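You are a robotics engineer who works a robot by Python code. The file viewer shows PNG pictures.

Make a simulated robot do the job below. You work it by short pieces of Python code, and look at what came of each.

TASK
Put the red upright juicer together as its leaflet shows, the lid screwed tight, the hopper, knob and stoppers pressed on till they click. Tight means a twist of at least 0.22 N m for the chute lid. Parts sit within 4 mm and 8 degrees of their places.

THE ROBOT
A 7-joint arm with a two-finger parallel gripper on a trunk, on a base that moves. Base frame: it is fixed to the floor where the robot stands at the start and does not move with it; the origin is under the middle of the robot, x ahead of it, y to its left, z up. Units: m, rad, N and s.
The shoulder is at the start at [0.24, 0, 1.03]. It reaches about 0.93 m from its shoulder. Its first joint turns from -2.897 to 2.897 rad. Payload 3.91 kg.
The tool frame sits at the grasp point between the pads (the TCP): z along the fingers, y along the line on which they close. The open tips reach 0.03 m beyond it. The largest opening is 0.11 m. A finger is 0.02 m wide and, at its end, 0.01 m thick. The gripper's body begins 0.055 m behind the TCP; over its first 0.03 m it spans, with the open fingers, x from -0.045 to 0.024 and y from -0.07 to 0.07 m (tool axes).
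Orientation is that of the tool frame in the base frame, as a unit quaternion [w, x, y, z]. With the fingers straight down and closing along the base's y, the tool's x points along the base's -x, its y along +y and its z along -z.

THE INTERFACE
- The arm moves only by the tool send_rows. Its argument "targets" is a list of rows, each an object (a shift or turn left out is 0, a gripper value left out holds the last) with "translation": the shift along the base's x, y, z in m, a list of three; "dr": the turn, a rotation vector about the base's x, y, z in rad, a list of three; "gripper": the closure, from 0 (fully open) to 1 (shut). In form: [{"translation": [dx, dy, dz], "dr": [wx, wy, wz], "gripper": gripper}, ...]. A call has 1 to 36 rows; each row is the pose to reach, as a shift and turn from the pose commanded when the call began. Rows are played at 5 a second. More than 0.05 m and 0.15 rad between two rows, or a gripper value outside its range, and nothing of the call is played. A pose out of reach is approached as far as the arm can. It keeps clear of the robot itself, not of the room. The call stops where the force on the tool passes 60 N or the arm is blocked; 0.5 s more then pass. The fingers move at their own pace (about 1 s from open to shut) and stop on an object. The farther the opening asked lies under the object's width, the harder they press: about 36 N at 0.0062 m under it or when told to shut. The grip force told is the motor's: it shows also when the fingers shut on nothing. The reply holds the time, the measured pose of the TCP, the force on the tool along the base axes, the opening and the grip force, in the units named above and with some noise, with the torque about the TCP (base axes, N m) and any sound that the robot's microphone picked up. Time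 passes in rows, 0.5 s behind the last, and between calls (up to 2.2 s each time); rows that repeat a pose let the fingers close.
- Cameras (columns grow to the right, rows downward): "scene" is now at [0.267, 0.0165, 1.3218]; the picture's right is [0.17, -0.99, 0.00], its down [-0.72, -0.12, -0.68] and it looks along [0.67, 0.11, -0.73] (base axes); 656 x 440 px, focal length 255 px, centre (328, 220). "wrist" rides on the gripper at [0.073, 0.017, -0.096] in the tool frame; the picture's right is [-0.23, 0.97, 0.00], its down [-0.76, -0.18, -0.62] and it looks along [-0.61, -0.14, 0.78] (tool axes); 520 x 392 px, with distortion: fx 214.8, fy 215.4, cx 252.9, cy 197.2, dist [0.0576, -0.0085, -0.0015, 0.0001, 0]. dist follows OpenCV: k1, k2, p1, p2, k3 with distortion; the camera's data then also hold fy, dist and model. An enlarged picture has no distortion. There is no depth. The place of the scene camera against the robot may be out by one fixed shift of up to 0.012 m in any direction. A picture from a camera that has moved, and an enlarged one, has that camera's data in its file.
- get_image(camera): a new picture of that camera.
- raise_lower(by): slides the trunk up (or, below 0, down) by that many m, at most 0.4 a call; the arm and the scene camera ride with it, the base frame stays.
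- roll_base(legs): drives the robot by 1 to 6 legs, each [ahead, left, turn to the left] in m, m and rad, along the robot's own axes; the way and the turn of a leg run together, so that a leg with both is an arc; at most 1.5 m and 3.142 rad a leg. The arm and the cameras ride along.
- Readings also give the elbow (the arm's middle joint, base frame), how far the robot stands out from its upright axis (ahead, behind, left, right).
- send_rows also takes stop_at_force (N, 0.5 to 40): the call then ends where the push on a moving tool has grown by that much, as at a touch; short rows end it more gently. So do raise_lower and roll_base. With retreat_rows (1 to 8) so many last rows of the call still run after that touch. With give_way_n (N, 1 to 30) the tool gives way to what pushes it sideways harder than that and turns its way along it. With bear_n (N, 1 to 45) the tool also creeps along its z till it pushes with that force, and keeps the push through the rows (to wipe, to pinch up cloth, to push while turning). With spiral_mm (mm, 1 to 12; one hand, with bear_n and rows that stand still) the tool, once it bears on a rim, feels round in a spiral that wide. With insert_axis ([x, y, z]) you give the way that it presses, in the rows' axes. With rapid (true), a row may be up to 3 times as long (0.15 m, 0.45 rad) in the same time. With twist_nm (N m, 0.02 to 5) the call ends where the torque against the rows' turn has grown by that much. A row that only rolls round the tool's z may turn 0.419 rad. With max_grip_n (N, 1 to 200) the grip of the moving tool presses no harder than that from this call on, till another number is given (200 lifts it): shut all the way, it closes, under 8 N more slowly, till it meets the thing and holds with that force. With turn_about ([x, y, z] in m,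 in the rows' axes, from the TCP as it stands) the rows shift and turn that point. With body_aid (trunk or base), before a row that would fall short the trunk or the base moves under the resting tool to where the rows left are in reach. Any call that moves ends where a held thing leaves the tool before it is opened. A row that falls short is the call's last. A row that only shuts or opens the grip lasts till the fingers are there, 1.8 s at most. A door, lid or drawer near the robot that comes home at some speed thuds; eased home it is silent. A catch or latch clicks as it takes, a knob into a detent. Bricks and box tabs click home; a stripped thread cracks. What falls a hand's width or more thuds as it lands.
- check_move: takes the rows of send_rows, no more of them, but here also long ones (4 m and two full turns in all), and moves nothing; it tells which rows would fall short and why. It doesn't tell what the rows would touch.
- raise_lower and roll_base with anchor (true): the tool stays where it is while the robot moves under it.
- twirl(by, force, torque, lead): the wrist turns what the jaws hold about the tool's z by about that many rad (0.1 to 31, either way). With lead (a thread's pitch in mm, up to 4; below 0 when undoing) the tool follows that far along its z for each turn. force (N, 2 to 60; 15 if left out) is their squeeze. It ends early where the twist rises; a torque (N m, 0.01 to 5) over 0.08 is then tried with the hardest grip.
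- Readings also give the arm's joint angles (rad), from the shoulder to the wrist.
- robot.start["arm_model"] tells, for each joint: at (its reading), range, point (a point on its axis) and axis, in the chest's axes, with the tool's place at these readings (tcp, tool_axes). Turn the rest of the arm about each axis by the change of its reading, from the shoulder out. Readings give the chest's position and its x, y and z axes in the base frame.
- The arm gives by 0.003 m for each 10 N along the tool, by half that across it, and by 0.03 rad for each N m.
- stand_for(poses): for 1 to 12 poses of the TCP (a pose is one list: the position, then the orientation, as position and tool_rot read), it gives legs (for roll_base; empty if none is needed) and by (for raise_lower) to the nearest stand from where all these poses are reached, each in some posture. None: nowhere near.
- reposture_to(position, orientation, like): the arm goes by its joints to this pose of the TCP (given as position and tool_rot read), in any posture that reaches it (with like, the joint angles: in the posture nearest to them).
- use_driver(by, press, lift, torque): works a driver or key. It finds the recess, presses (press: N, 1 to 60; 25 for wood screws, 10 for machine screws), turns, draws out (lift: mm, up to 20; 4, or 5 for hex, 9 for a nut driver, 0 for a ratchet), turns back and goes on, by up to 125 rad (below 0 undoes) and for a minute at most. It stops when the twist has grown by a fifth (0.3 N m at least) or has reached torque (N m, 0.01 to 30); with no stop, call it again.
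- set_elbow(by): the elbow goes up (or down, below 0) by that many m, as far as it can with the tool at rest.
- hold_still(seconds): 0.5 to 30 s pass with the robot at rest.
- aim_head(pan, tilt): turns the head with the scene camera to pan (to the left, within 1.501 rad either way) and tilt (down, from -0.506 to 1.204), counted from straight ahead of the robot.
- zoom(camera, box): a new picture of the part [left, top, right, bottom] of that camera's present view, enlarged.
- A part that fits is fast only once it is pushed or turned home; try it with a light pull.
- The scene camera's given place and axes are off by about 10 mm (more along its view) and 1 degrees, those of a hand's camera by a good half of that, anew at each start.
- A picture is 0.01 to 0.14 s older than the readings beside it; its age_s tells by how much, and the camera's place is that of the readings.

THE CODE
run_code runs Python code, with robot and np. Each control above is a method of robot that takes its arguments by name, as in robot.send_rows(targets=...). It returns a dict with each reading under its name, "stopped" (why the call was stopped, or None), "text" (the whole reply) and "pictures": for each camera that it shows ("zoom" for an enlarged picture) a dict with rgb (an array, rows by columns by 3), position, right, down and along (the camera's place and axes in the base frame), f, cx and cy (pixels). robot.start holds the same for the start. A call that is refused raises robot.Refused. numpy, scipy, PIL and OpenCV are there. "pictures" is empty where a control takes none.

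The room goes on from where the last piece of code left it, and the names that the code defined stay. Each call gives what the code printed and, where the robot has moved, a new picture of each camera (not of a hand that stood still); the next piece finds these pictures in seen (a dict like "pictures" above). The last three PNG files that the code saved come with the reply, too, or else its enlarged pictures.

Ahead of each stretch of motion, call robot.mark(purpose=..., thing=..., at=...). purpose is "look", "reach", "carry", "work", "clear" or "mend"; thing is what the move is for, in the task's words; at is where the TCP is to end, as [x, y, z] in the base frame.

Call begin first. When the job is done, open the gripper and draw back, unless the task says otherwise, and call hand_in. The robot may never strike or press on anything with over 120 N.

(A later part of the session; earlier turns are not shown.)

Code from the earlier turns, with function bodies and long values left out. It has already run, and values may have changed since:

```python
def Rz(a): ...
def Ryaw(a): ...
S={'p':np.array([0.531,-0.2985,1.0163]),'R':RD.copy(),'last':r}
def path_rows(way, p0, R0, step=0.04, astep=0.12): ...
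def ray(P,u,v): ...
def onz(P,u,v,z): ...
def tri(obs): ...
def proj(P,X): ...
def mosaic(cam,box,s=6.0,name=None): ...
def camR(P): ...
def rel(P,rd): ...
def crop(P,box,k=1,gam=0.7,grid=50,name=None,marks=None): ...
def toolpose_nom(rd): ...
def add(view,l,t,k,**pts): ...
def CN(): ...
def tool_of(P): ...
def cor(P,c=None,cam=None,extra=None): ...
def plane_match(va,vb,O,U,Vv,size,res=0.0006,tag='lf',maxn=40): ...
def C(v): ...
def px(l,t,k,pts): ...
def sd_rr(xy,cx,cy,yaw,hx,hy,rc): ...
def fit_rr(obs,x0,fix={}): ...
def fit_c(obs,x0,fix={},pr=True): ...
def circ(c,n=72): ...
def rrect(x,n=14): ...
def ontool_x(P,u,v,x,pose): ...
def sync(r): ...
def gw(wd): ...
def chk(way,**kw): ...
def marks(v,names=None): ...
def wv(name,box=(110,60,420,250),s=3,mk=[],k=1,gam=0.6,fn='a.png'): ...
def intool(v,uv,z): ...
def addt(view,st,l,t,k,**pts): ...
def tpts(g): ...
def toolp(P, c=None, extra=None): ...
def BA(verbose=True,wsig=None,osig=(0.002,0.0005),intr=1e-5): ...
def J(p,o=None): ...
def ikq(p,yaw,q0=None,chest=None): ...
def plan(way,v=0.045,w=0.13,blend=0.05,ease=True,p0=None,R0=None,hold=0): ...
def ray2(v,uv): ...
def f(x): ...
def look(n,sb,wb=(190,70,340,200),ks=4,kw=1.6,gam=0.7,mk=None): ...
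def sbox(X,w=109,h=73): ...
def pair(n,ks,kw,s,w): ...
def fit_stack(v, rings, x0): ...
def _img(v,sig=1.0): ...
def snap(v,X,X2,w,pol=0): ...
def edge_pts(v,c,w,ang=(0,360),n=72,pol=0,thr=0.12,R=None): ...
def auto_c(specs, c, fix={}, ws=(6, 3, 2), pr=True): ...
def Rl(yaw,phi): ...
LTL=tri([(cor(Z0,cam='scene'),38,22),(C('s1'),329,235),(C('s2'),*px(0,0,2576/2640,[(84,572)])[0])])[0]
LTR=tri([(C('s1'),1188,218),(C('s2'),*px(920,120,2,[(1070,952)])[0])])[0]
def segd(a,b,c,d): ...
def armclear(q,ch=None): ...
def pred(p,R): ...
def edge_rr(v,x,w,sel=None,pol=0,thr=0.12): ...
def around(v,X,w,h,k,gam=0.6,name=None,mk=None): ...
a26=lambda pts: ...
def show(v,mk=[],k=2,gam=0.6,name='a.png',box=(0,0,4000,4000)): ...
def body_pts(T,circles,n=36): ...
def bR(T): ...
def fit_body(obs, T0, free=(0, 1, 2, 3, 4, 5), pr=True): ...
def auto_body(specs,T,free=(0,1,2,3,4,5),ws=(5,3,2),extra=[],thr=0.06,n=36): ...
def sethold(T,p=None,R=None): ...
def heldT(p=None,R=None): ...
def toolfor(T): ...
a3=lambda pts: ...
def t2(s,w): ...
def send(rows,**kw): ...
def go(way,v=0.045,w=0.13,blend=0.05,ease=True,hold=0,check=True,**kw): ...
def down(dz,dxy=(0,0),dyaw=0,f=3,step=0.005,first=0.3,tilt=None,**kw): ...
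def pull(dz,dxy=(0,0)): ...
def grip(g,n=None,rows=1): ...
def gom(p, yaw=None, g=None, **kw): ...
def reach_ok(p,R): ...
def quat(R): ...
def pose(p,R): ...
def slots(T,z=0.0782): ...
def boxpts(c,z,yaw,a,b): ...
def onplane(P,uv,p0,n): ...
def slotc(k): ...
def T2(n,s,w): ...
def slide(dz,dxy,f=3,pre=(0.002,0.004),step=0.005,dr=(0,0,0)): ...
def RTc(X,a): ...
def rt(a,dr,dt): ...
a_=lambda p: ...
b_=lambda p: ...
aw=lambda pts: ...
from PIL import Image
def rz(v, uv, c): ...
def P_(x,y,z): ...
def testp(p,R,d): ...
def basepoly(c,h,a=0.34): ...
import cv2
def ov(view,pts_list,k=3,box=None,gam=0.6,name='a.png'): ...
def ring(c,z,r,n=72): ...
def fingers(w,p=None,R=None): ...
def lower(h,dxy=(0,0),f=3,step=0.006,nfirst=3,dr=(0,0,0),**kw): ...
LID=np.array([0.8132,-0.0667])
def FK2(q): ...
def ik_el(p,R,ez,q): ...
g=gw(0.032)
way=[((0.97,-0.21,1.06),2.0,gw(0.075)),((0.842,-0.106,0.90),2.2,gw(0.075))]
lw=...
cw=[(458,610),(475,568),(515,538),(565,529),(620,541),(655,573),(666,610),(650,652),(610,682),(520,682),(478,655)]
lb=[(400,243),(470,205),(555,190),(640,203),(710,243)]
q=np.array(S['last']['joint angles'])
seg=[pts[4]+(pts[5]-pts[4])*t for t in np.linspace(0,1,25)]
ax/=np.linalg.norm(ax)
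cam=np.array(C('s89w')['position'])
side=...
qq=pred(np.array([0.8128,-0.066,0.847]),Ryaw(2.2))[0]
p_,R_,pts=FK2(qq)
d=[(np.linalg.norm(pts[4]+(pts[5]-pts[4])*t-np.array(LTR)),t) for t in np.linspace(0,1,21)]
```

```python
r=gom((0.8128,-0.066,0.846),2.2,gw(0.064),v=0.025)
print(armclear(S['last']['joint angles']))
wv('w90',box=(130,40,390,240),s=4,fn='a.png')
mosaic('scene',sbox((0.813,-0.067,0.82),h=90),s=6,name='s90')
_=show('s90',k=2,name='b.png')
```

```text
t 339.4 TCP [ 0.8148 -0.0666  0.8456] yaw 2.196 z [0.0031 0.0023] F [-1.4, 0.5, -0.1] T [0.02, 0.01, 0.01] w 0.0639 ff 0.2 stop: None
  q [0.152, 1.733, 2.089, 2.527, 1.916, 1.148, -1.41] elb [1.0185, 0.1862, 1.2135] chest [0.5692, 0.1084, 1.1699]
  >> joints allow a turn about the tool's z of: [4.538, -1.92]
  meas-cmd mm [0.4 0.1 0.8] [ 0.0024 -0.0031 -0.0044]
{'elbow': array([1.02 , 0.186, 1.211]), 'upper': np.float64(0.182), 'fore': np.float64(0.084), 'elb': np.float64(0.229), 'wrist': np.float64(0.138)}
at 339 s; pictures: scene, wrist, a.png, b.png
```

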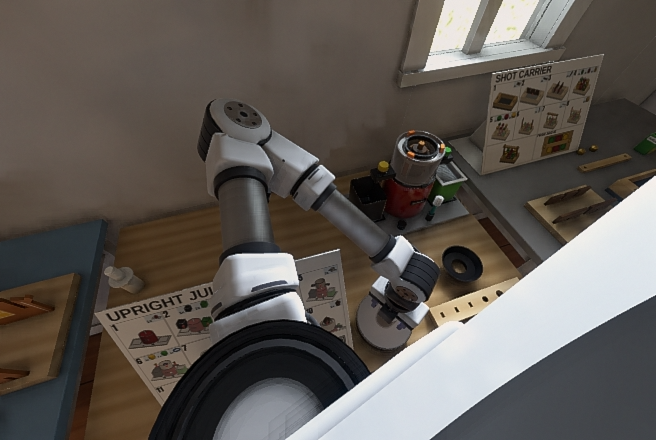

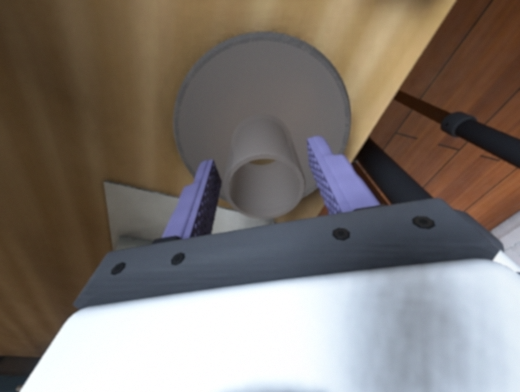

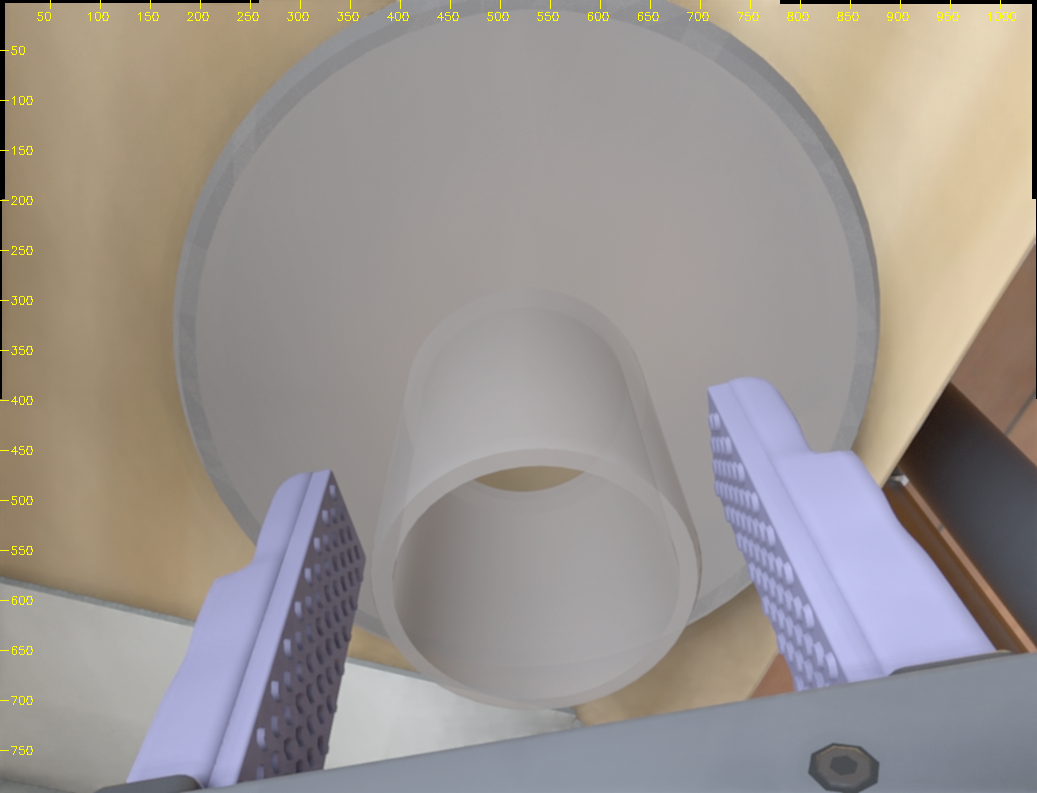

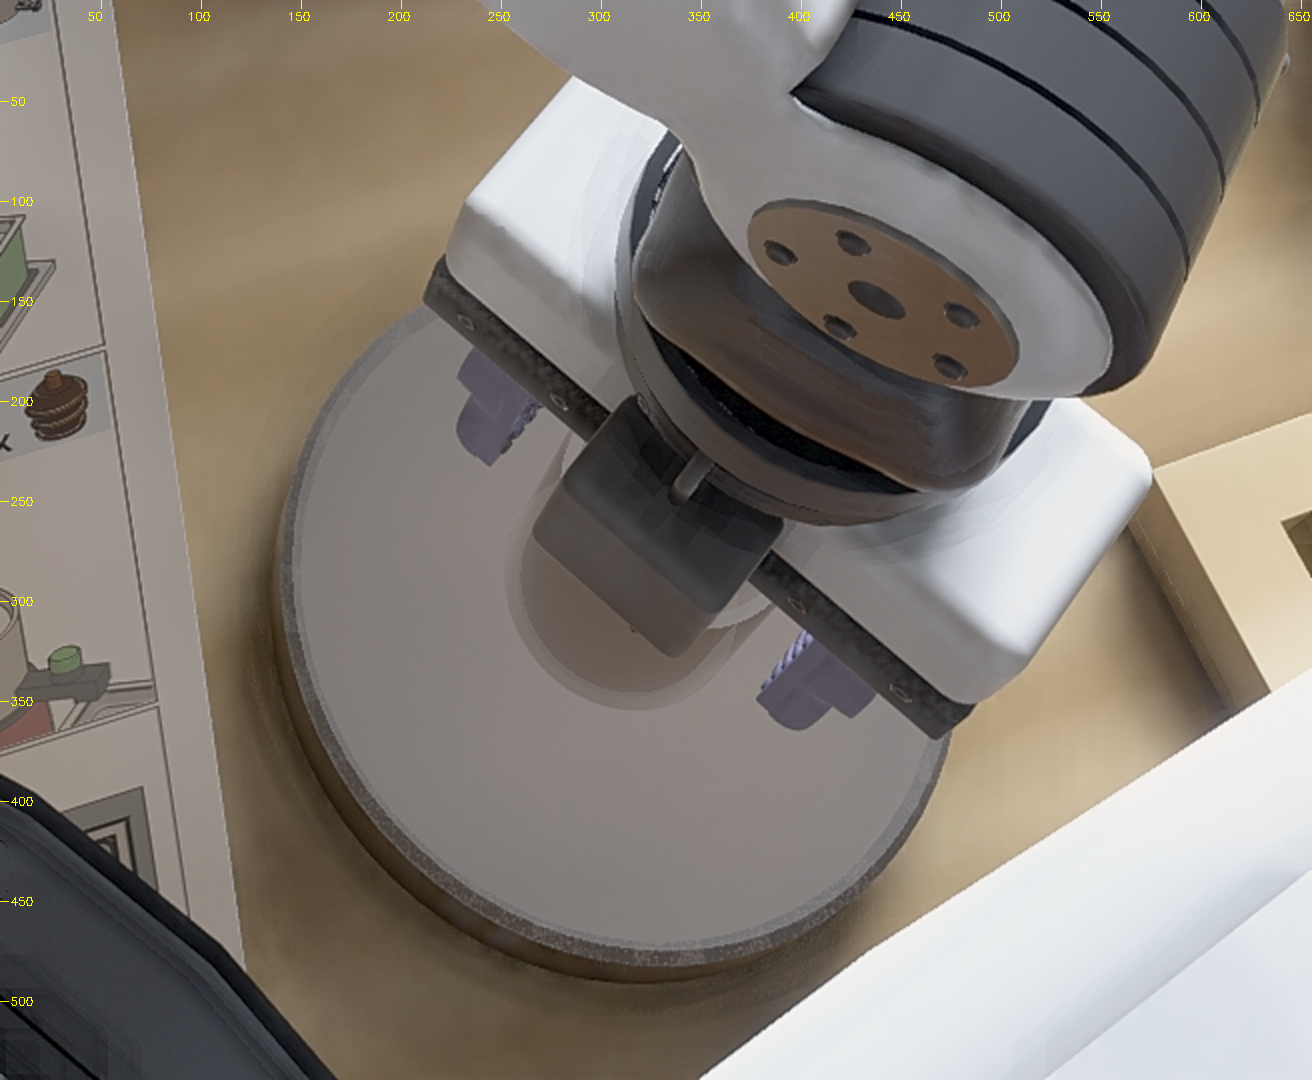

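```python
lw0=[(173,330),(188,220),(240,115),(320,42),(400,6),(650,8),(740,52),(820,130),(868,225),(881,320),(868,410),(185,425),(225,515)]
cw0=[(372,580),(392,520),(450,470),(540,448),(620,462),(680,510),(701,570),(682,640),(620,693),(540,710),(460,695),(398,648)]
for nm,pts_,g0,fx in (('plate z',lw0,[0.813,-0.066,0.7827,0.071],{'z':0.7827}),('plate r',lw0,[0.813,-0.066,0.7827,0.071],{'r':0.0708}),('chute z',cw0,[0.813,-0.066,0.8486,0.0236],{'z':0.8486}),('chute r',cw0,[0.813,-0.066,0.8486,0.0236],{'r':0.0235})):
    a=fit_c([('w90',pts_)],g0,fix=fx); print(nm,np.round(S['R'].T@(np.array(a[:3])-S['p']),4))
a=fit_c([('w90',lw0),('w89',lw)],[0.813,-0.066,0.7827,0.071]); print(np.round(S['R'].T@(np.array(a[:3])-S['p']),4))
a=fit_c([('w90',cw0),('w89',cw)],[0.813,-0.066,0.8486,0.0236]); print(np.round(S['R'].T@(np.array(a[:3])-S['p']),4))
ov('s90',[(fingers(0.0639),(0,255,0)),(ring((0.8128,-0.066),0.7827,0.071),(255,0,255)),(ring((0.8128,-0.066),0.8486,0.0236),(255,0,255))],k=3,box=(120,110,500,500))
```

```text
{'cx': 0.8138, 'cy': -0.065, 'z': 0.7827, 'r': 0.0706} res [-0.6  0.2  1.   0.8  0.  -0.8 -0.5 -0.2  0.2  0.2  0.2 -0.4  0. ]
plate z [-0.0018  0.0002  0.0629]
{'cx': 0.8137, 'cy': -0.0649, 'z': 0.7823, 'r': 0.0708} res [-0.6  0.2  1.   0.8  0.  -0.8 -0.5 -0.2  0.2  0.1  0.2 -0.4  0. ]
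plate r [-0.002   0.0002  0.0632]
{'cx': 0.8138, 'cy': -0.0664, 'z': 0.8486, 'r': 0.0234} res [ 0.5  0.3 -0.1 -0.3 -0.  -0.  -0.1  0.2  0.3 -0.2 -0.3 -0.1]
chute z [-0.0007  0.0008 -0.0031]
{'cx': 0.8136, 'cy': -0.0662, 'z': 0.8482, 'r': 0.0235} res [ 0.5  0.3 -0.1 -0.3 -0.  -0.1 -0.1  0.2  0.3 -0.2 -0.3 -0.2]
chute r [-0.001   0.0007 -0.0026]
{'cx': 0.8135, 'cy': -0.0653, 'z': 0.7821, 'r': 0.0708} res [-0.2  0.5  1.1  0.7 -0.1 -1.2 -0.9 -0.6 -0.2 -0.2 -0.1  0.2  0.6 -1.  -0.5  0.6  0.3 -0.2  0.3 -0.   0.4 -2.  -0.8  2.2  1.2]
[-0.0018  0.0006  0.0635]
{'cx': 0.8159, 'cy': -0.0706, 'z': 0.8553, 'r': 0.022} res [ 0.4  0.3  0.1 -0.1  0.1 -0.1 -0.2 -0.1 -0.1 -0.6 -0.6 -0.3  0.5  0.1 -0.1 -0.5 -0.3 -0.1  0.7  1.3  1.6 -0.  -0.1]
[ 0.0039  0.0015 -0.0098]
at 339 s; pictures: a.png
```

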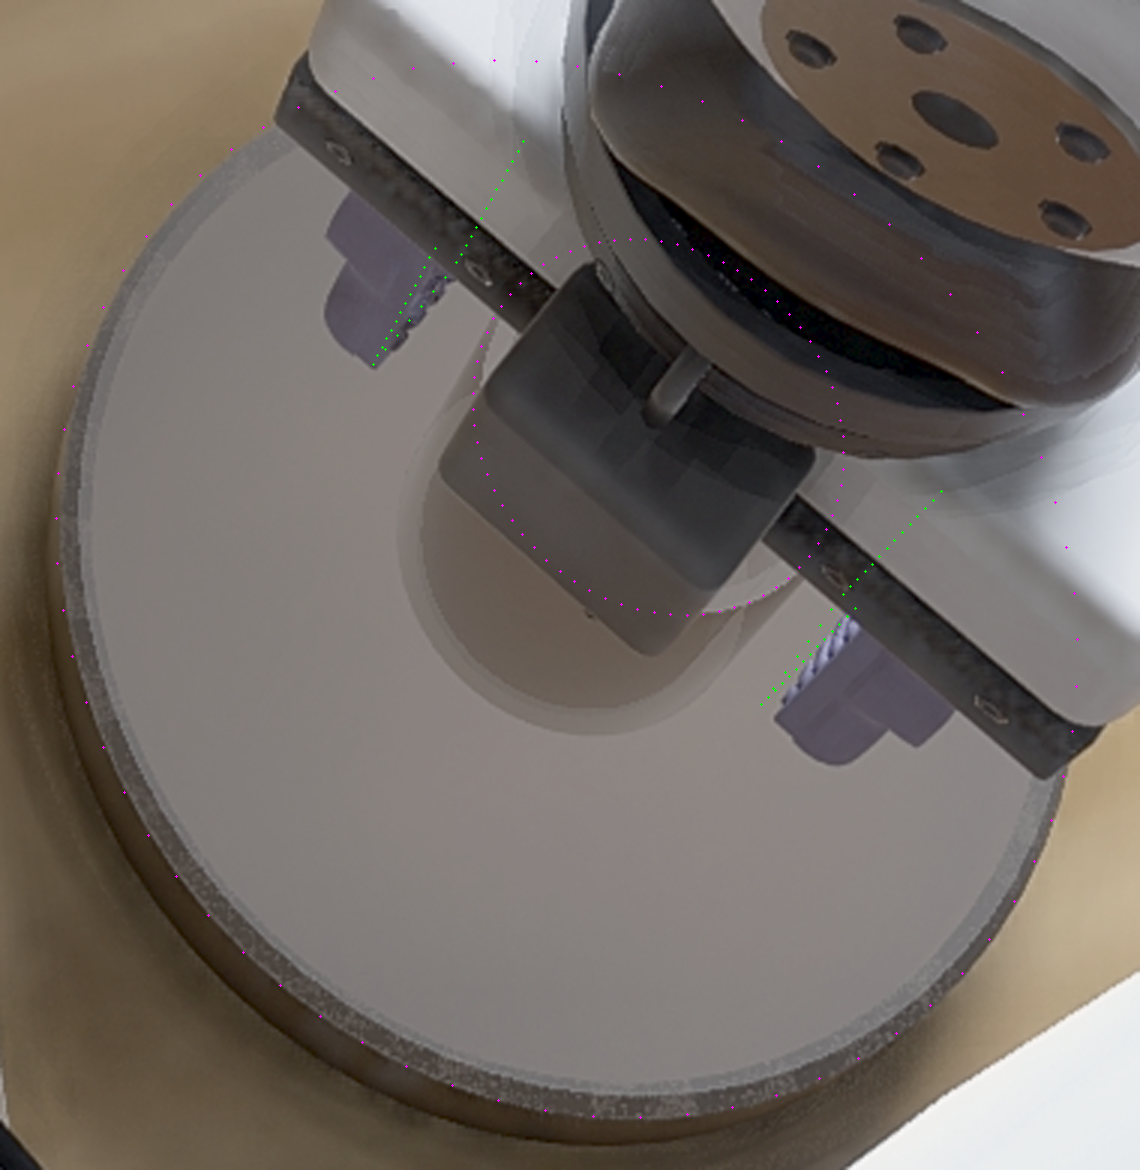

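```python
d=[-0.0012,0.0008,0]
r=send([{'translation':d,'gripper':gw(0.058)},{'translation':d,'gripper':1.0},{'translation':d,'gripper':1.0},{'translation':d,'gripper':1.0}],max_grip_n=30)
wv('w91',box=(130,20,390,240),s=4,fn='a.png')
```

```text
t 340.7 TCP [ 0.8136 -0.0652  0.8445] yaw 2.195 z [ 0.0031 -0.0041] F [0.1, -1.9, 1.2] T [0.08, -0.05, -0.02] w 0.0486 ff 28.1 stop: None
  q [0.148, 1.73, 2.094, 2.531, 1.929, 1.145, -1.414] elb [1.0186, 0.1876, 1.2073] chest [0.5692, 0.1084, 1.1699]
  >> mean force: [0.29, -0.22, 0.45]
  >> joints allow a turn about the tool's z of: [4.538, -1.92]
  meas-cmd mm [ 0.4  0.7 -0.3] [-0.004  -0.0031 -0.0055]
at 341 s; pictures: scene, wrist, a.png
```

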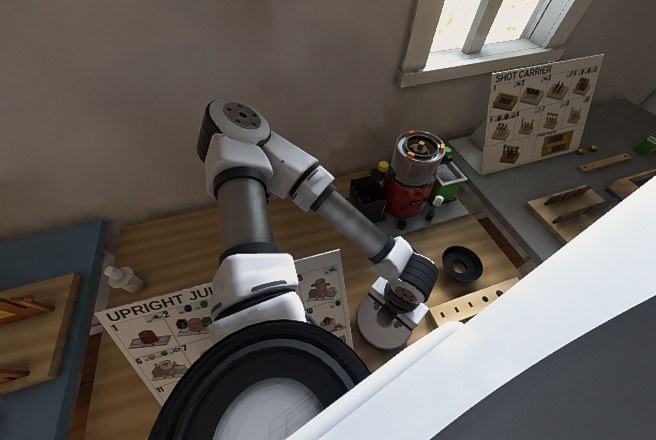

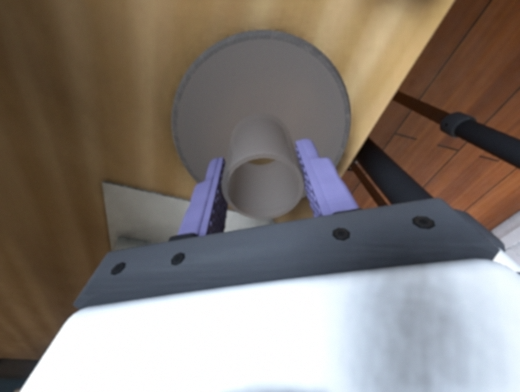

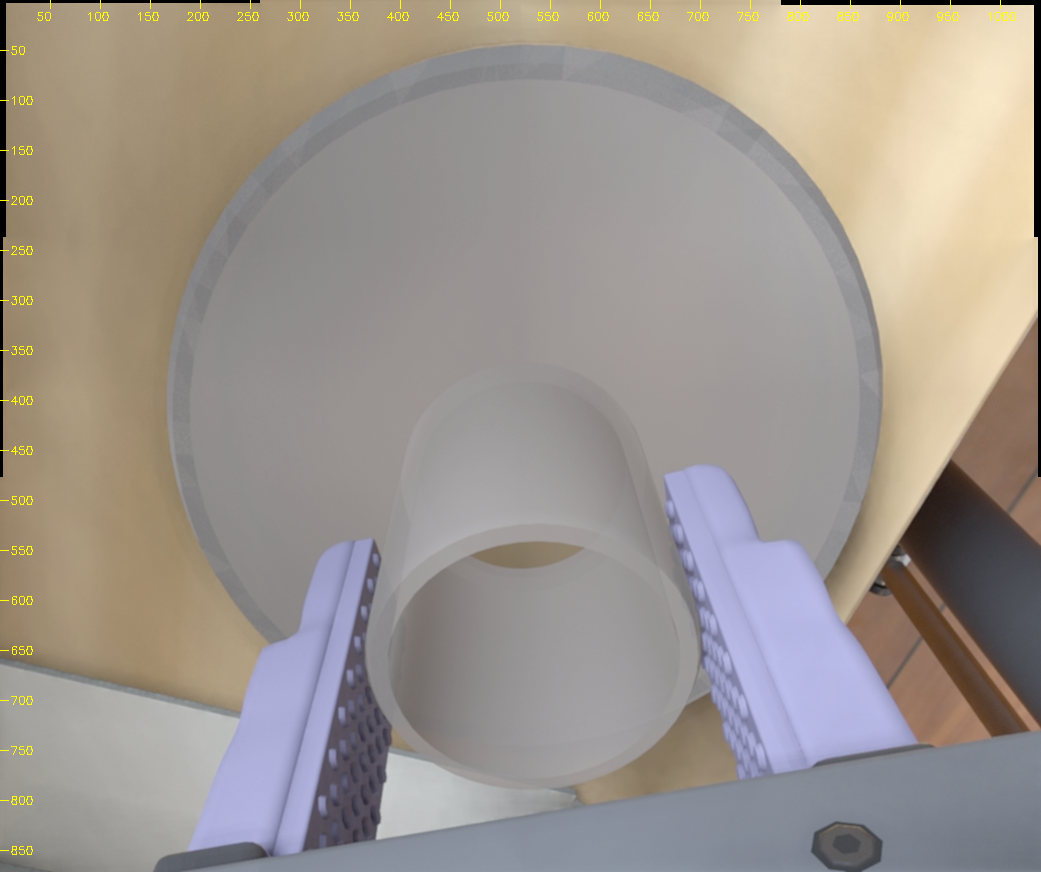

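```python
lw1=[(167,400),(180,290),(235,180),(320,100),(420,56),(530,44),(640,62),(740,115),(820,200),(868,295),(883,390),(868,490),(830,570),(180,500),(220,585)]
cw1=[(365,655),(387,595),(445,545),(535,523),(618,537),(678,586),(699,648),(680,718),(618,771),(538,789),(455,772),(392,724)]
a=fit_c([('w91',lw1)],[0.813,-0.066,0.7827,0.071],fix={'r':0.0708}); print(np.round(S['R'].T@(np.array(a[:3])-S['p']),4))
b=fit_c([('w91',cw1)],[0.813,-0.066,0.8486,0.0236],fix={'r':0.0235}); print(np.round(S['R'].T@(np.array(b[:3])-S['p']),4))
sethold([(a[0]+b[0])/2,(a[1]+b[1])/2,0.759,0,0,0])
BC=np.array([1.1832,-0.2478])
pt,Rt=toolfor([BC[0],BC[1],1.026,0,0,4.75-2.195]); print(pt,np.round(Rt,3))
way=[((0.822,-0.072,0.875),None,None),((0.87,-0.11,0.95),2.45,None),((0.99,-0.2,1.118),3.5,None),(pt,Rt,None)]
chk(way,v=0.04,w=0.14,blend=[0.02,0.05,0.08])
```

```text
{'cx': 0.8139, 'cy': -0.0653, 'z': 0.7816, 'r': 0.0708} res [-0.6  0.3  0.8  0.9  0.4 -0.1 -0.3 -0.5 -0.8 -0.2  0.2  0.4  0.2 -0.2 -0.2]
[-0.0001 -0.0002  0.063 ]
{'cx': 0.8134, 'cy': -0.065, 'z': 0.8478, 'r': 0.0235} res [ 0.7  0.3 -0.1 -0.3  0.  -0.1 -0.1  0.2  0.3 -0.1 -0.5 -0.2]
[-0.0002  0.0001 -0.0033]
held at [-0.0004 -0.      0.0855]
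[ 1.1832 -0.2478  1.1115] [[-0.037  0.999 -0.   ]
 [ 0.999  0.037  0.005]
 [ 0.005 -0.    -1.   ]]
21 rows: every row is in reach
at 341 s; pictures: scene, wrist
```

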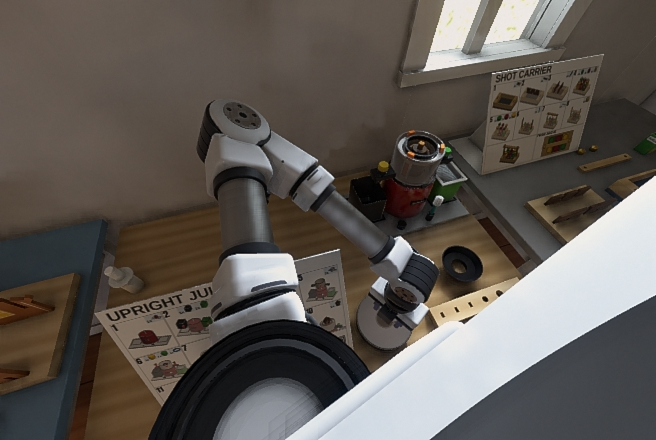

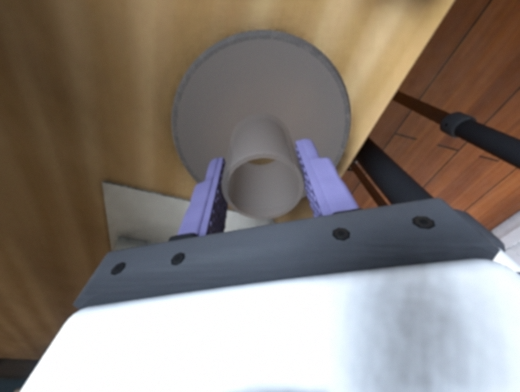

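```python
robot.mark(purpose='carry',thing='chute lid',at=[BC[0],BC[1],1.085])
way=[((0.822,-0.072,0.875),None,None),((0.87,-0.11,0.95),2.45,None),((0.99,-0.2,1.118),3.5,None),((BC[0],BC[1],1.112),4.75,None)]
r=go(way,v=0.04,w=0.14,blend=[0.02,0.05,0.08])
print(heldT())
wv('w92',box=(130,0,390,240),s=4,fn='a.png')
mosaic('scene',sbox((1.183,-0.248,1.03),h=100),s=6,name='s92')
_=show('s92',k=2,name='b.png')
```

```text
t 345.3 TCP [ 1.183  -0.2476  1.1115] yaw -1.538 z [-0.0006  0.0012] F [0.3, 0.1, -0.8] T [0.01, -0.02, 0.0] w 0.0486 ff 28.5 stop: None
  q [0.504, 1.911, 1.738, 0.974, 1.197, 1.63, -2.709] elb [0.9917, 0.0561, 1.2862] chest [0.5693, 0.1084, 1.1699]
  >> joints allow a turn about the tool's z of: [5.76, -0.349]
  meas-cmd mm [-0.2  0.2 -0.5] [ 0.0012  0.0006 -0.005 ]
[ 1.183  -0.2479  1.026  -0.0039  0.0003  2.5504]
at 345 s; pictures: scene, wrist, a.png, b.png
```

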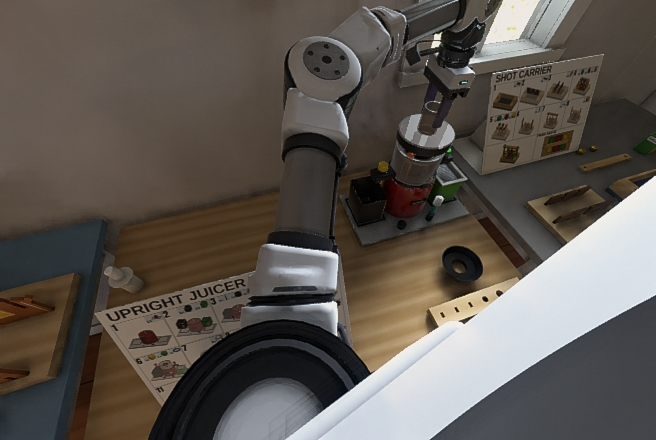

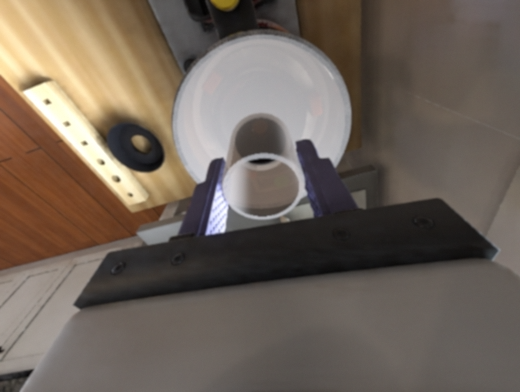

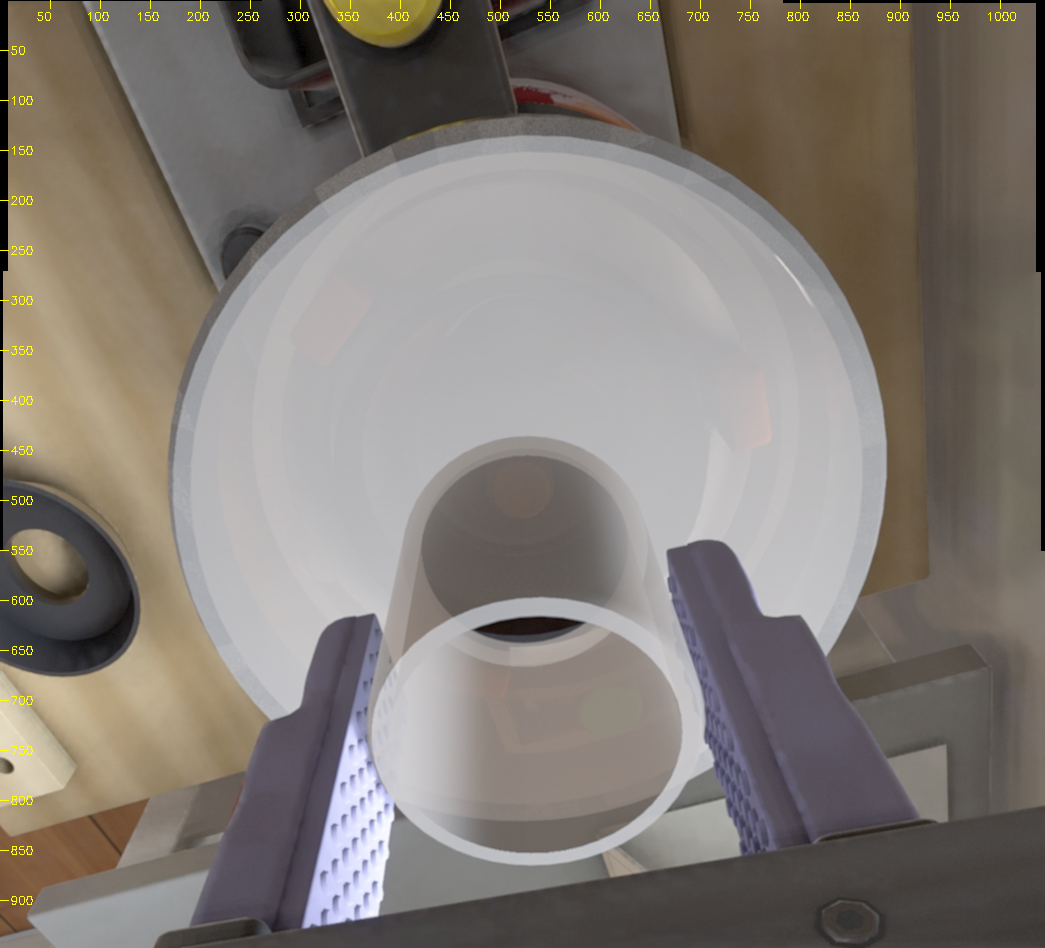

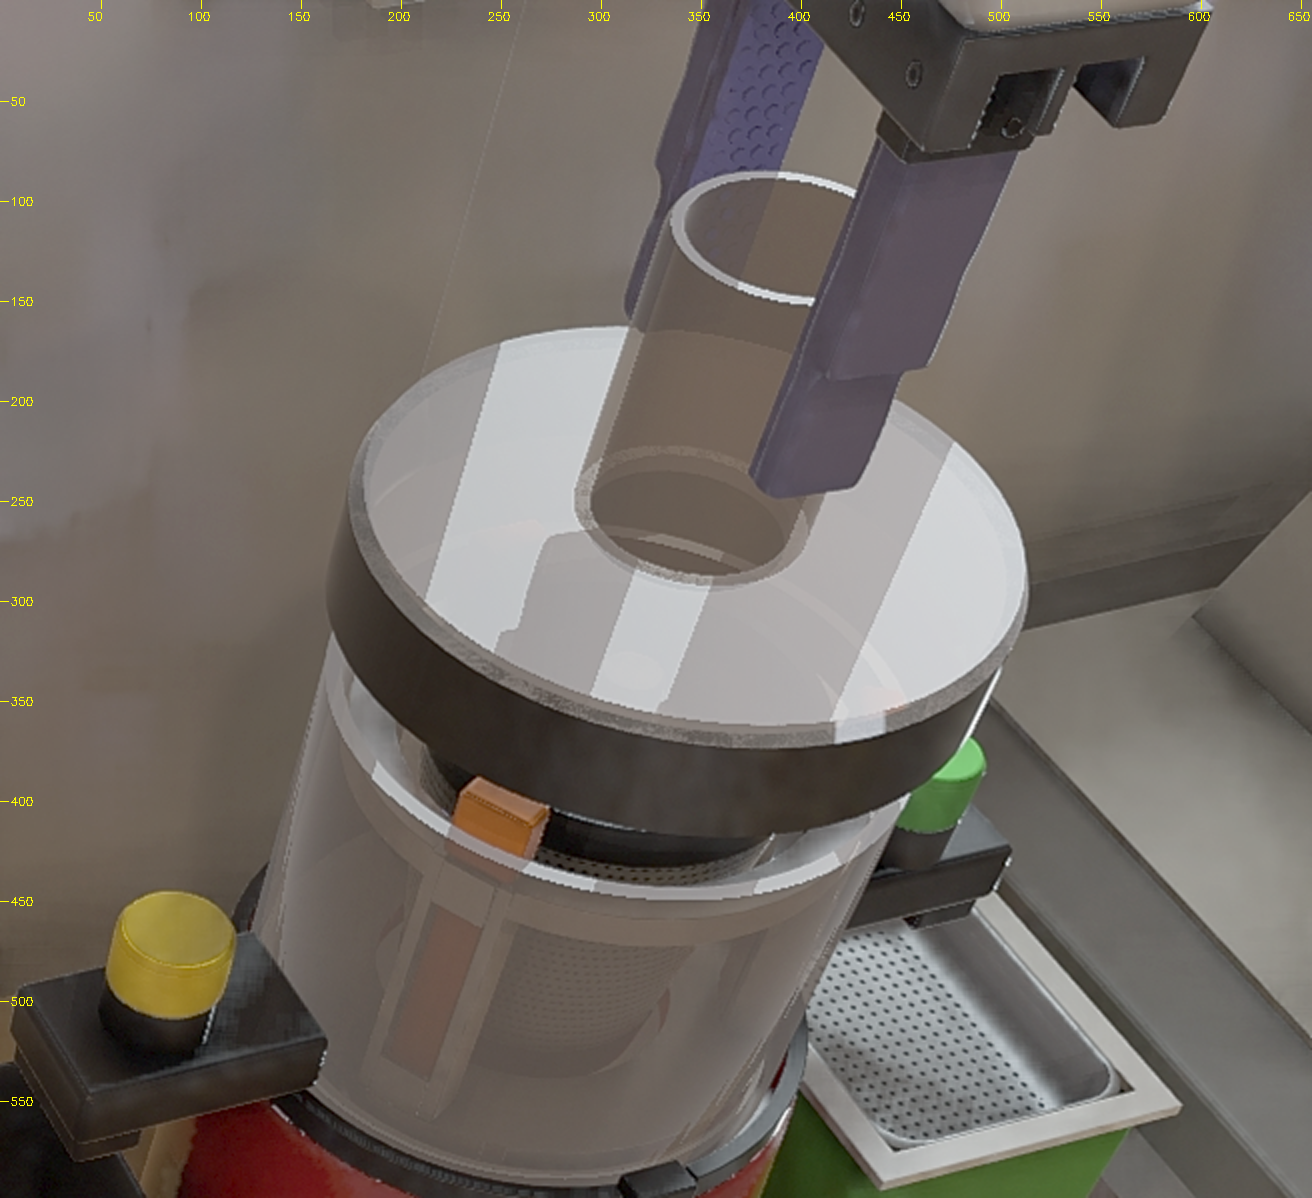

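```python
lt=px(0,0,2,[(347,500),(365,435),(430,370),(520,337),(610,326),(905,403),(975,465),(1018,535),(1029,590),(1010,650),(950,705),(860,740),(760,748),(640,730),(520,690),(420,625),(362,555)])
a=fit_c([('s92',lt)],[1.183,-0.248,1.0497,0.071],fix={'z':1.0497})
lbm=px(0,0,2,[(326,595),(338,645),(385,710),(470,772),(580,817),(700,836),(800,830),(890,803),(955,757)])
a=fit_c([('s92',lbm)],[1.183,-0.248,1.026,0.071],fix={'z':1.026})
bf=px(0,0,2,[(324,680),(335,725),(375,782),(450,838),(550,880),(680,900),(780,892),(850,865),(895,820)])
a=fit_c([('s92',bf)],[1.183,-0.248,1.0032,0.0656],fix={'z':1.0032})
print('pin in wrist',np.round(onz(C('w92'),521,488,1.0118),4))
lw2=[(169,480),(182,370),(240,255),(325,183),(420,135),(540,115),(650,138),(745,188),(825,275),(872,370),(886,460),(872,560),(835,645),(182,575),(225,665)]
a=fit_c([('w92',lw2)],[1.183,-0.248,1.0497,0.071],fix={'r':0.0708}); print(np.round(S['R'].T@(np.array(a[:3])-S['p']),4))
P=C('w92'); im=P['rgb'].astype(float).mean(2)
from scipy.ndimage import gaussian_filter
hp=gaussian_filter(im,1.5)-gaussian_filter(im,12)
im2=np.clip(128+hp*18,0,255).astype(np.uint8); im2=np.dstack([im2]*3)
for u,v in np.array(proj(P,ring(BC,1.0032,0.0656))).reshape(-1,2): cv2.circle(im2,(int(round(u)),int(round(v))),1,(255,0,255),-1)
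Image.fromarray(im2[80:800,130:930]).resize((1400,1260),Image.BICUBIC).save('a.png')
```

```text
{'cx': 1.1826, 'cy': -0.2482, 'z': 1.0497, 'r': 0.0717} res [-0.2 -1.  -0.1  0.5  1.4  1.7 -0.4 -1.1 -0.7 -0.3  0.3  1.3  1.2 -0.1  0.  -0.2  0.1]
{'cx': 1.1818, 'cy': -0.248, 'z': 1.026, 'r': 0.071} res [-0.1  0.1  0.  -0.1  0.2  0.  -0.2 -0.2  0.2]
{'cx': 1.1833, 'cy': -0.2487, 'z': 1.0032, 'r': 0.0666} res [-0.1  0.2  0.2 -0.2 -0.2 -0.2  0.6  0.6 -0.8]
pin in wrist [ 1.1833 -0.2475  1.0118]
{'cx': 1.1831, 'cy': -0.2479, 'z': 1.0483, 'r': 0.0708} res [-0.4  0.2  0.6 -0.1  0.1  0.4 -0.1 -0.2 -0.6 -0.2  0.   0.1  0.4 -0.1 -0.1]
[-0.0004  0.      0.0632]
at 345 s; pictures: a.png
```

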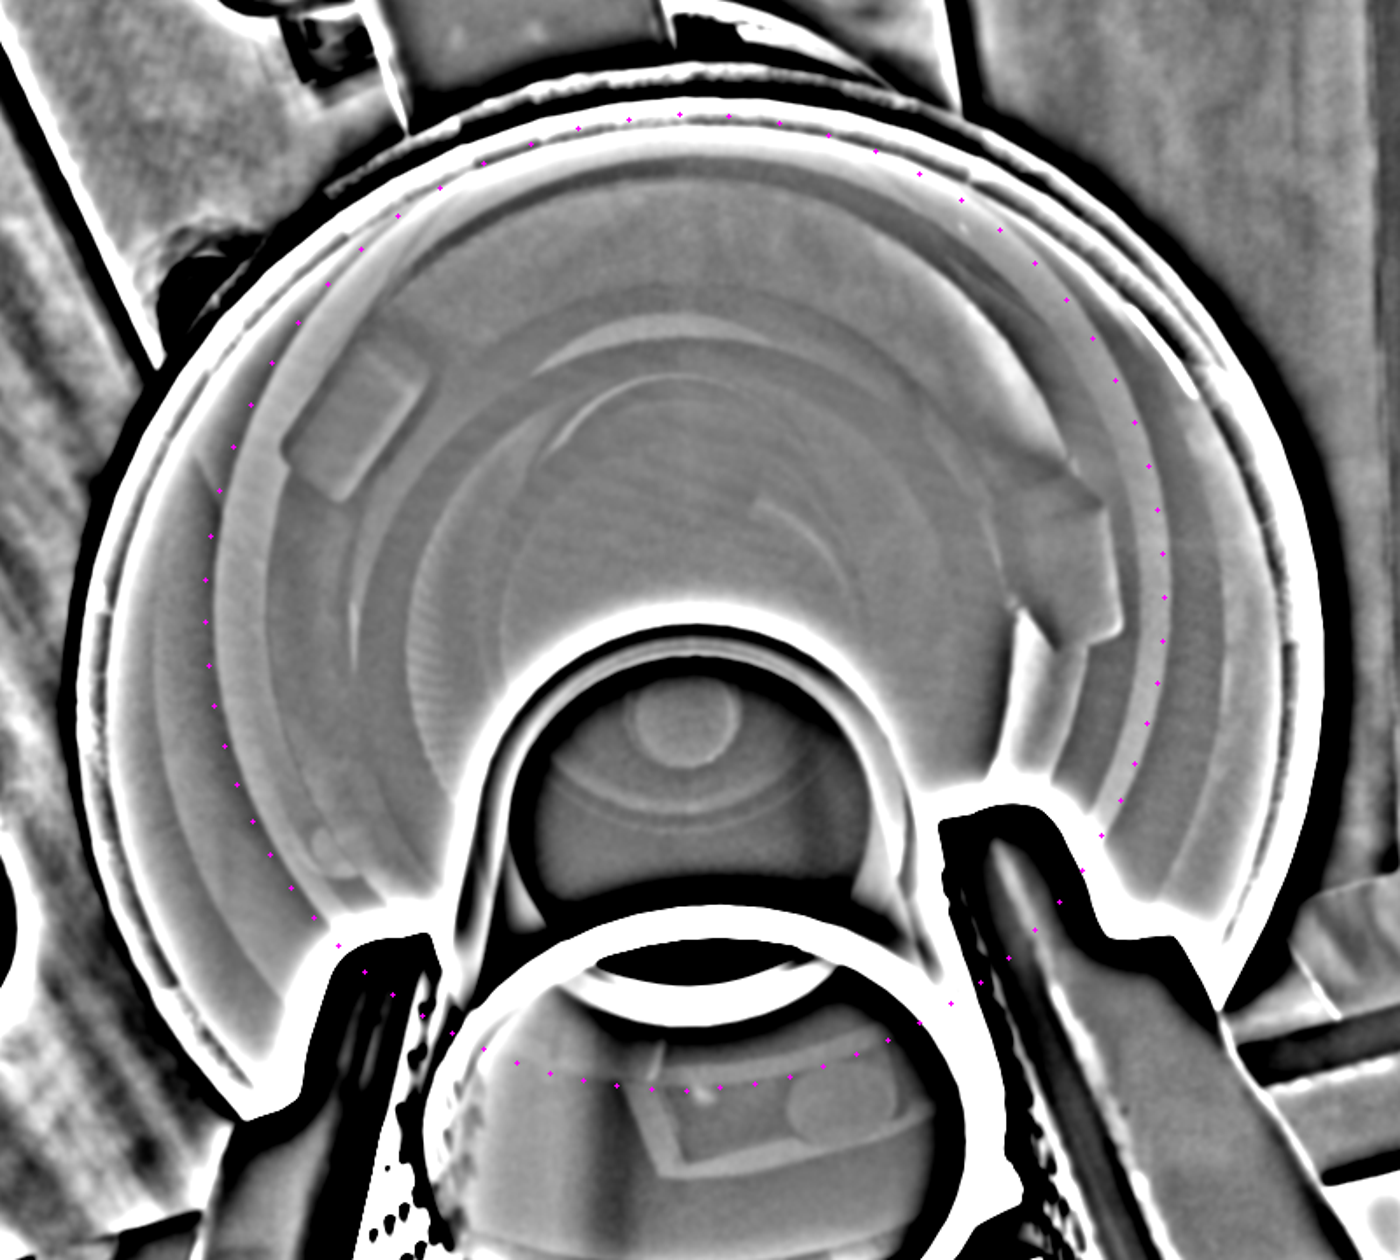

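```python
r=lower(0.045,(0.001,0.0),f=3,step=0.004,nfirst=2)
print(heldT())
mosaic('scene',sbox((1.183,-0.248,1.02),h=90),s=6,name='s93')
_=show('s93',k=2,name='b.png')
wv('w93',box=(130,0,390,240),s=4,fn='a.png')
```

```text
t 347.6 TCP [ 1.184  -0.2455  1.085 ] yaw -1.541 z [-0.0007  0.0006] F [-1.0, 0.2, -3.2] T [-0.04, 0.09, 0.01] w 0.0486 ff 27.7 stop: stopped in row 9: the force on the tool changed by as much as was asked; the commanded pose now lies on the row's line, as far along as the tool got
  q [0.489, 1.878, 1.754, 1.016, 1.213, 1.585, -2.723] elb [0.9996, 0.0626, 1.2693] chest [0.5694, 0.1083, 1.1697]
  >> joints allow a turn about the tool's z of: [5.76, -0.349]
  >> stopped in row 9: the force on the tool changed by as much as was asked; the commanded pose now lies on the row's line, as far along as the tool got
[ 1.1839 -0.2459  0.9994 -0.0045  0.0003  2.5477]
at 348 s; pictures: scene, wrist, b.png, a.png
```

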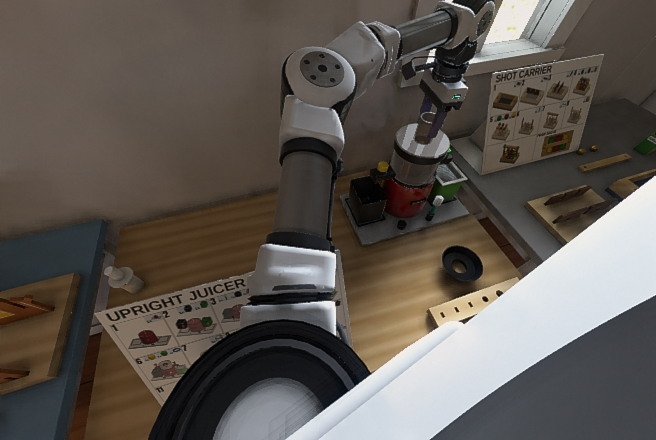

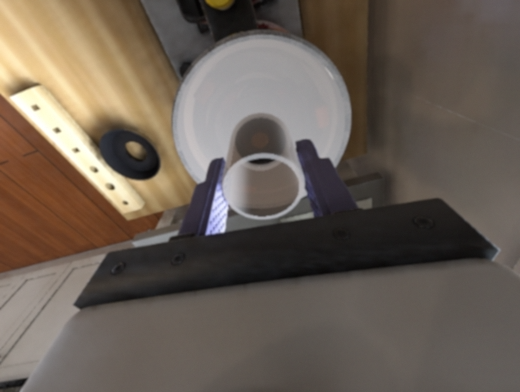

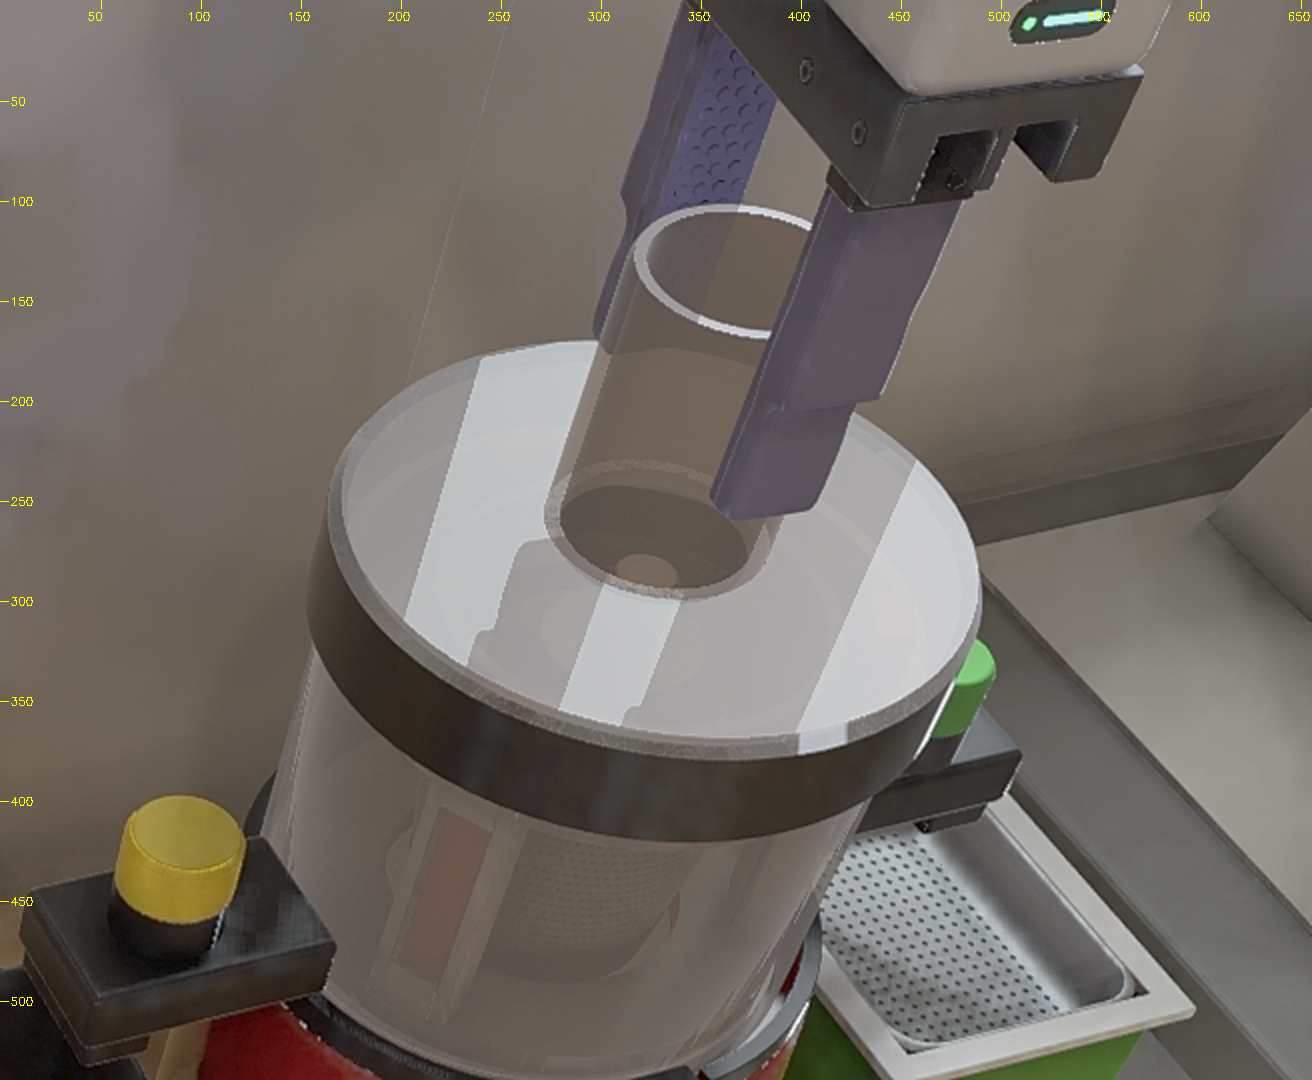

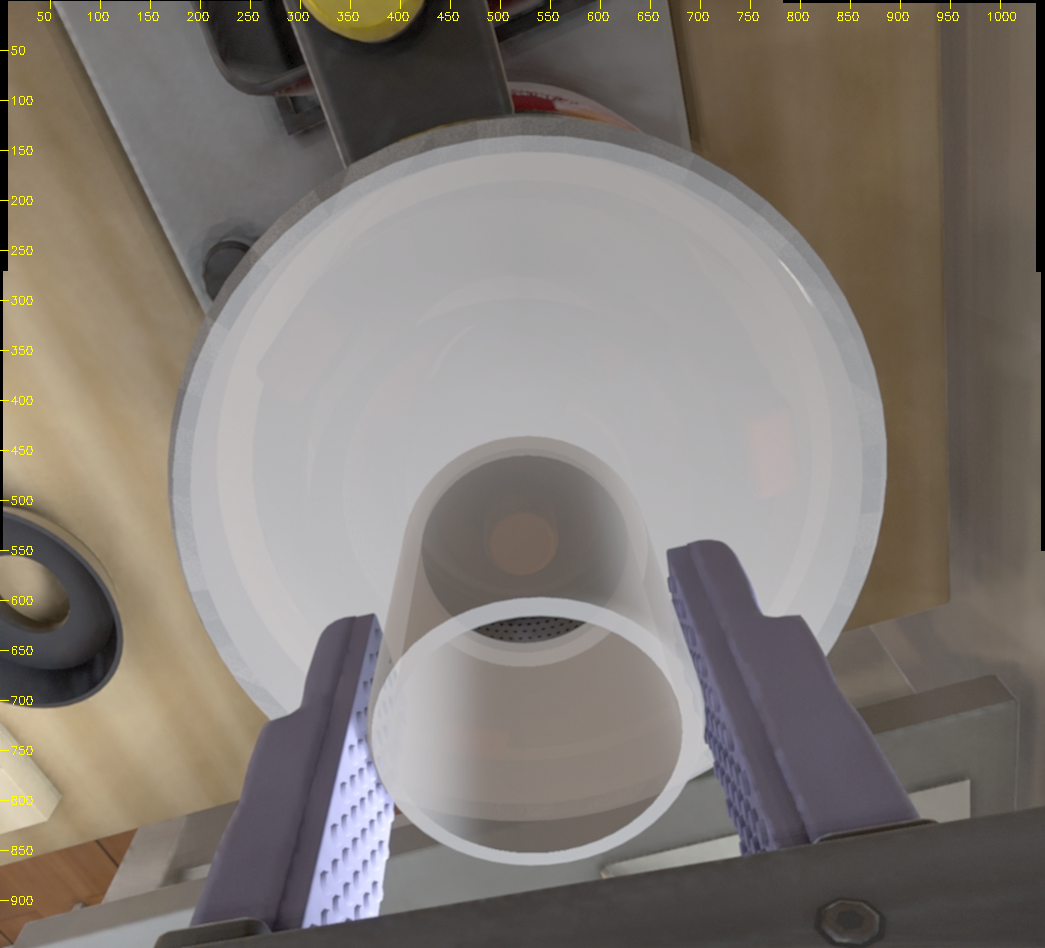

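```python
def hpview(v,mk,box,k=1.75,name='a.png',g=18):
    P=C(v); im=P['rgb'].astype(float).mean(2)
    hp=gaussian_filter(im,1.5)-gaussian_filter(im,12)
    im2=np.clip(128+hp*g,0,255).astype(np.uint8); im2=np.dstack([im2]*3)
    l,t,r_,b_=box
    im2=cv2.resize(np.ascontiguousarray(im2[t:b_,l:r_]),None,fx=k,fy=k,interpolation=cv2.INTER_CUBIC)
    for pts_,col in mk:
        for u,v_ in np.array(proj(P,pts_)).reshape(-1,2): cv2.circle(im2,(int(round((u-l)*k)),int(round((v_-t)*k))),2,col,-1)
    Image.fromarray(im2).save(name)
T=heldT()
hpview('w93',[(ring(T[:2],1.0032,0.0656),(255,0,255))],(130,80,930,880))
print('pin in wrist',np.round(onz(C('w93'),523,543,1.0118),4), 'lid',np.round(T[:3],4))
lt=px(0,0,2,[(326,510),(345,445),(405,385),(500,350),(590,340),(860,412),(930,472),(972,540),(982,595),(965,660),(905,718),(820,752),(720,761),(610,744),(490,703),(395,635),(340,565)])
a=fit_c([('s93',lt)],[1.183,-0.248,1.0231,0.071],fix={'z':1.0231})
lbm=px(0,0,2,[(306,600),(317,650),(362,715),(445,778),(550,823),(670,842),(770,834),(850,808),(905,770)])
a=fit_c([('s93',lbm)],[1.183,-0.248,0.9994,0.071],fix={'z':0.9994})
print('pin scene',np.round(onz(C('s93'),323.5,286.5,1.0118),4))
print(S['last']['text'])
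```

```text
pin in wrist [ 1.1836 -0.2477  1.0118] lid [ 1.1839 -0.2459  0.9994]
{'cx': 1.1806, 'cy': -0.2457, 'z': 1.0231, 'r': 0.0714} res [-0.1 -0.6 -0.1  0.2  1.1  1.6 -0.1 -1.1 -1.4 -0.7  0.1  1.1  1.3  0.1  0.2 -0.7 -0.1]
{'cx': 1.1801, 'cy': -0.2454, 'z': 0.9994, 'r': 0.0706} res [ 0.   0.1 -0.2 -0.2  0.3  0.2 -0.2 -0.1  0.1]
pin scene [ 1.1821 -0.2487  1.0118]
t: 347.6
position: [1.1845, -0.2474, 1.0842]
tool_rot: [-0.002, 0.697, 0.717, 0.0]
force: [-1.0, 0.2, -3.2]
wrist_torque: [-0.04, 0.09, 0.01]
width: 0.0486
finger_force: 27.7
joint angles: [0.489, 1.878, 1.754, 1.016, 1.213, 1.585, -2.723]
elbow: [0.9996, 0.0626, 1.2693]
joints allow a turn about the tool's z of: [5.76, -0.349]
trunk travel left (down, up): [-0.685, -0.003]
robot x, y, heading: [0.4389, 0.0594, 0.356]
stands out: [0.658, 0.34, 0.34, 0.596]
chest position: [0.5694, 0.1083, 1.1697]
chest axes: [[0.9375, 0.3481, -0.0001], [-0.3481, 0.9375, 0.0003], [0.0002, -0.0002, 1.0]]
head pan, tilt: [-0.55, 0.951]
stopped in row 9: the force on the tool changed by as much as was asked; the commanded pose now lies on the row's line, as far along as the tool got
at 348 s; pictures: a.png
```

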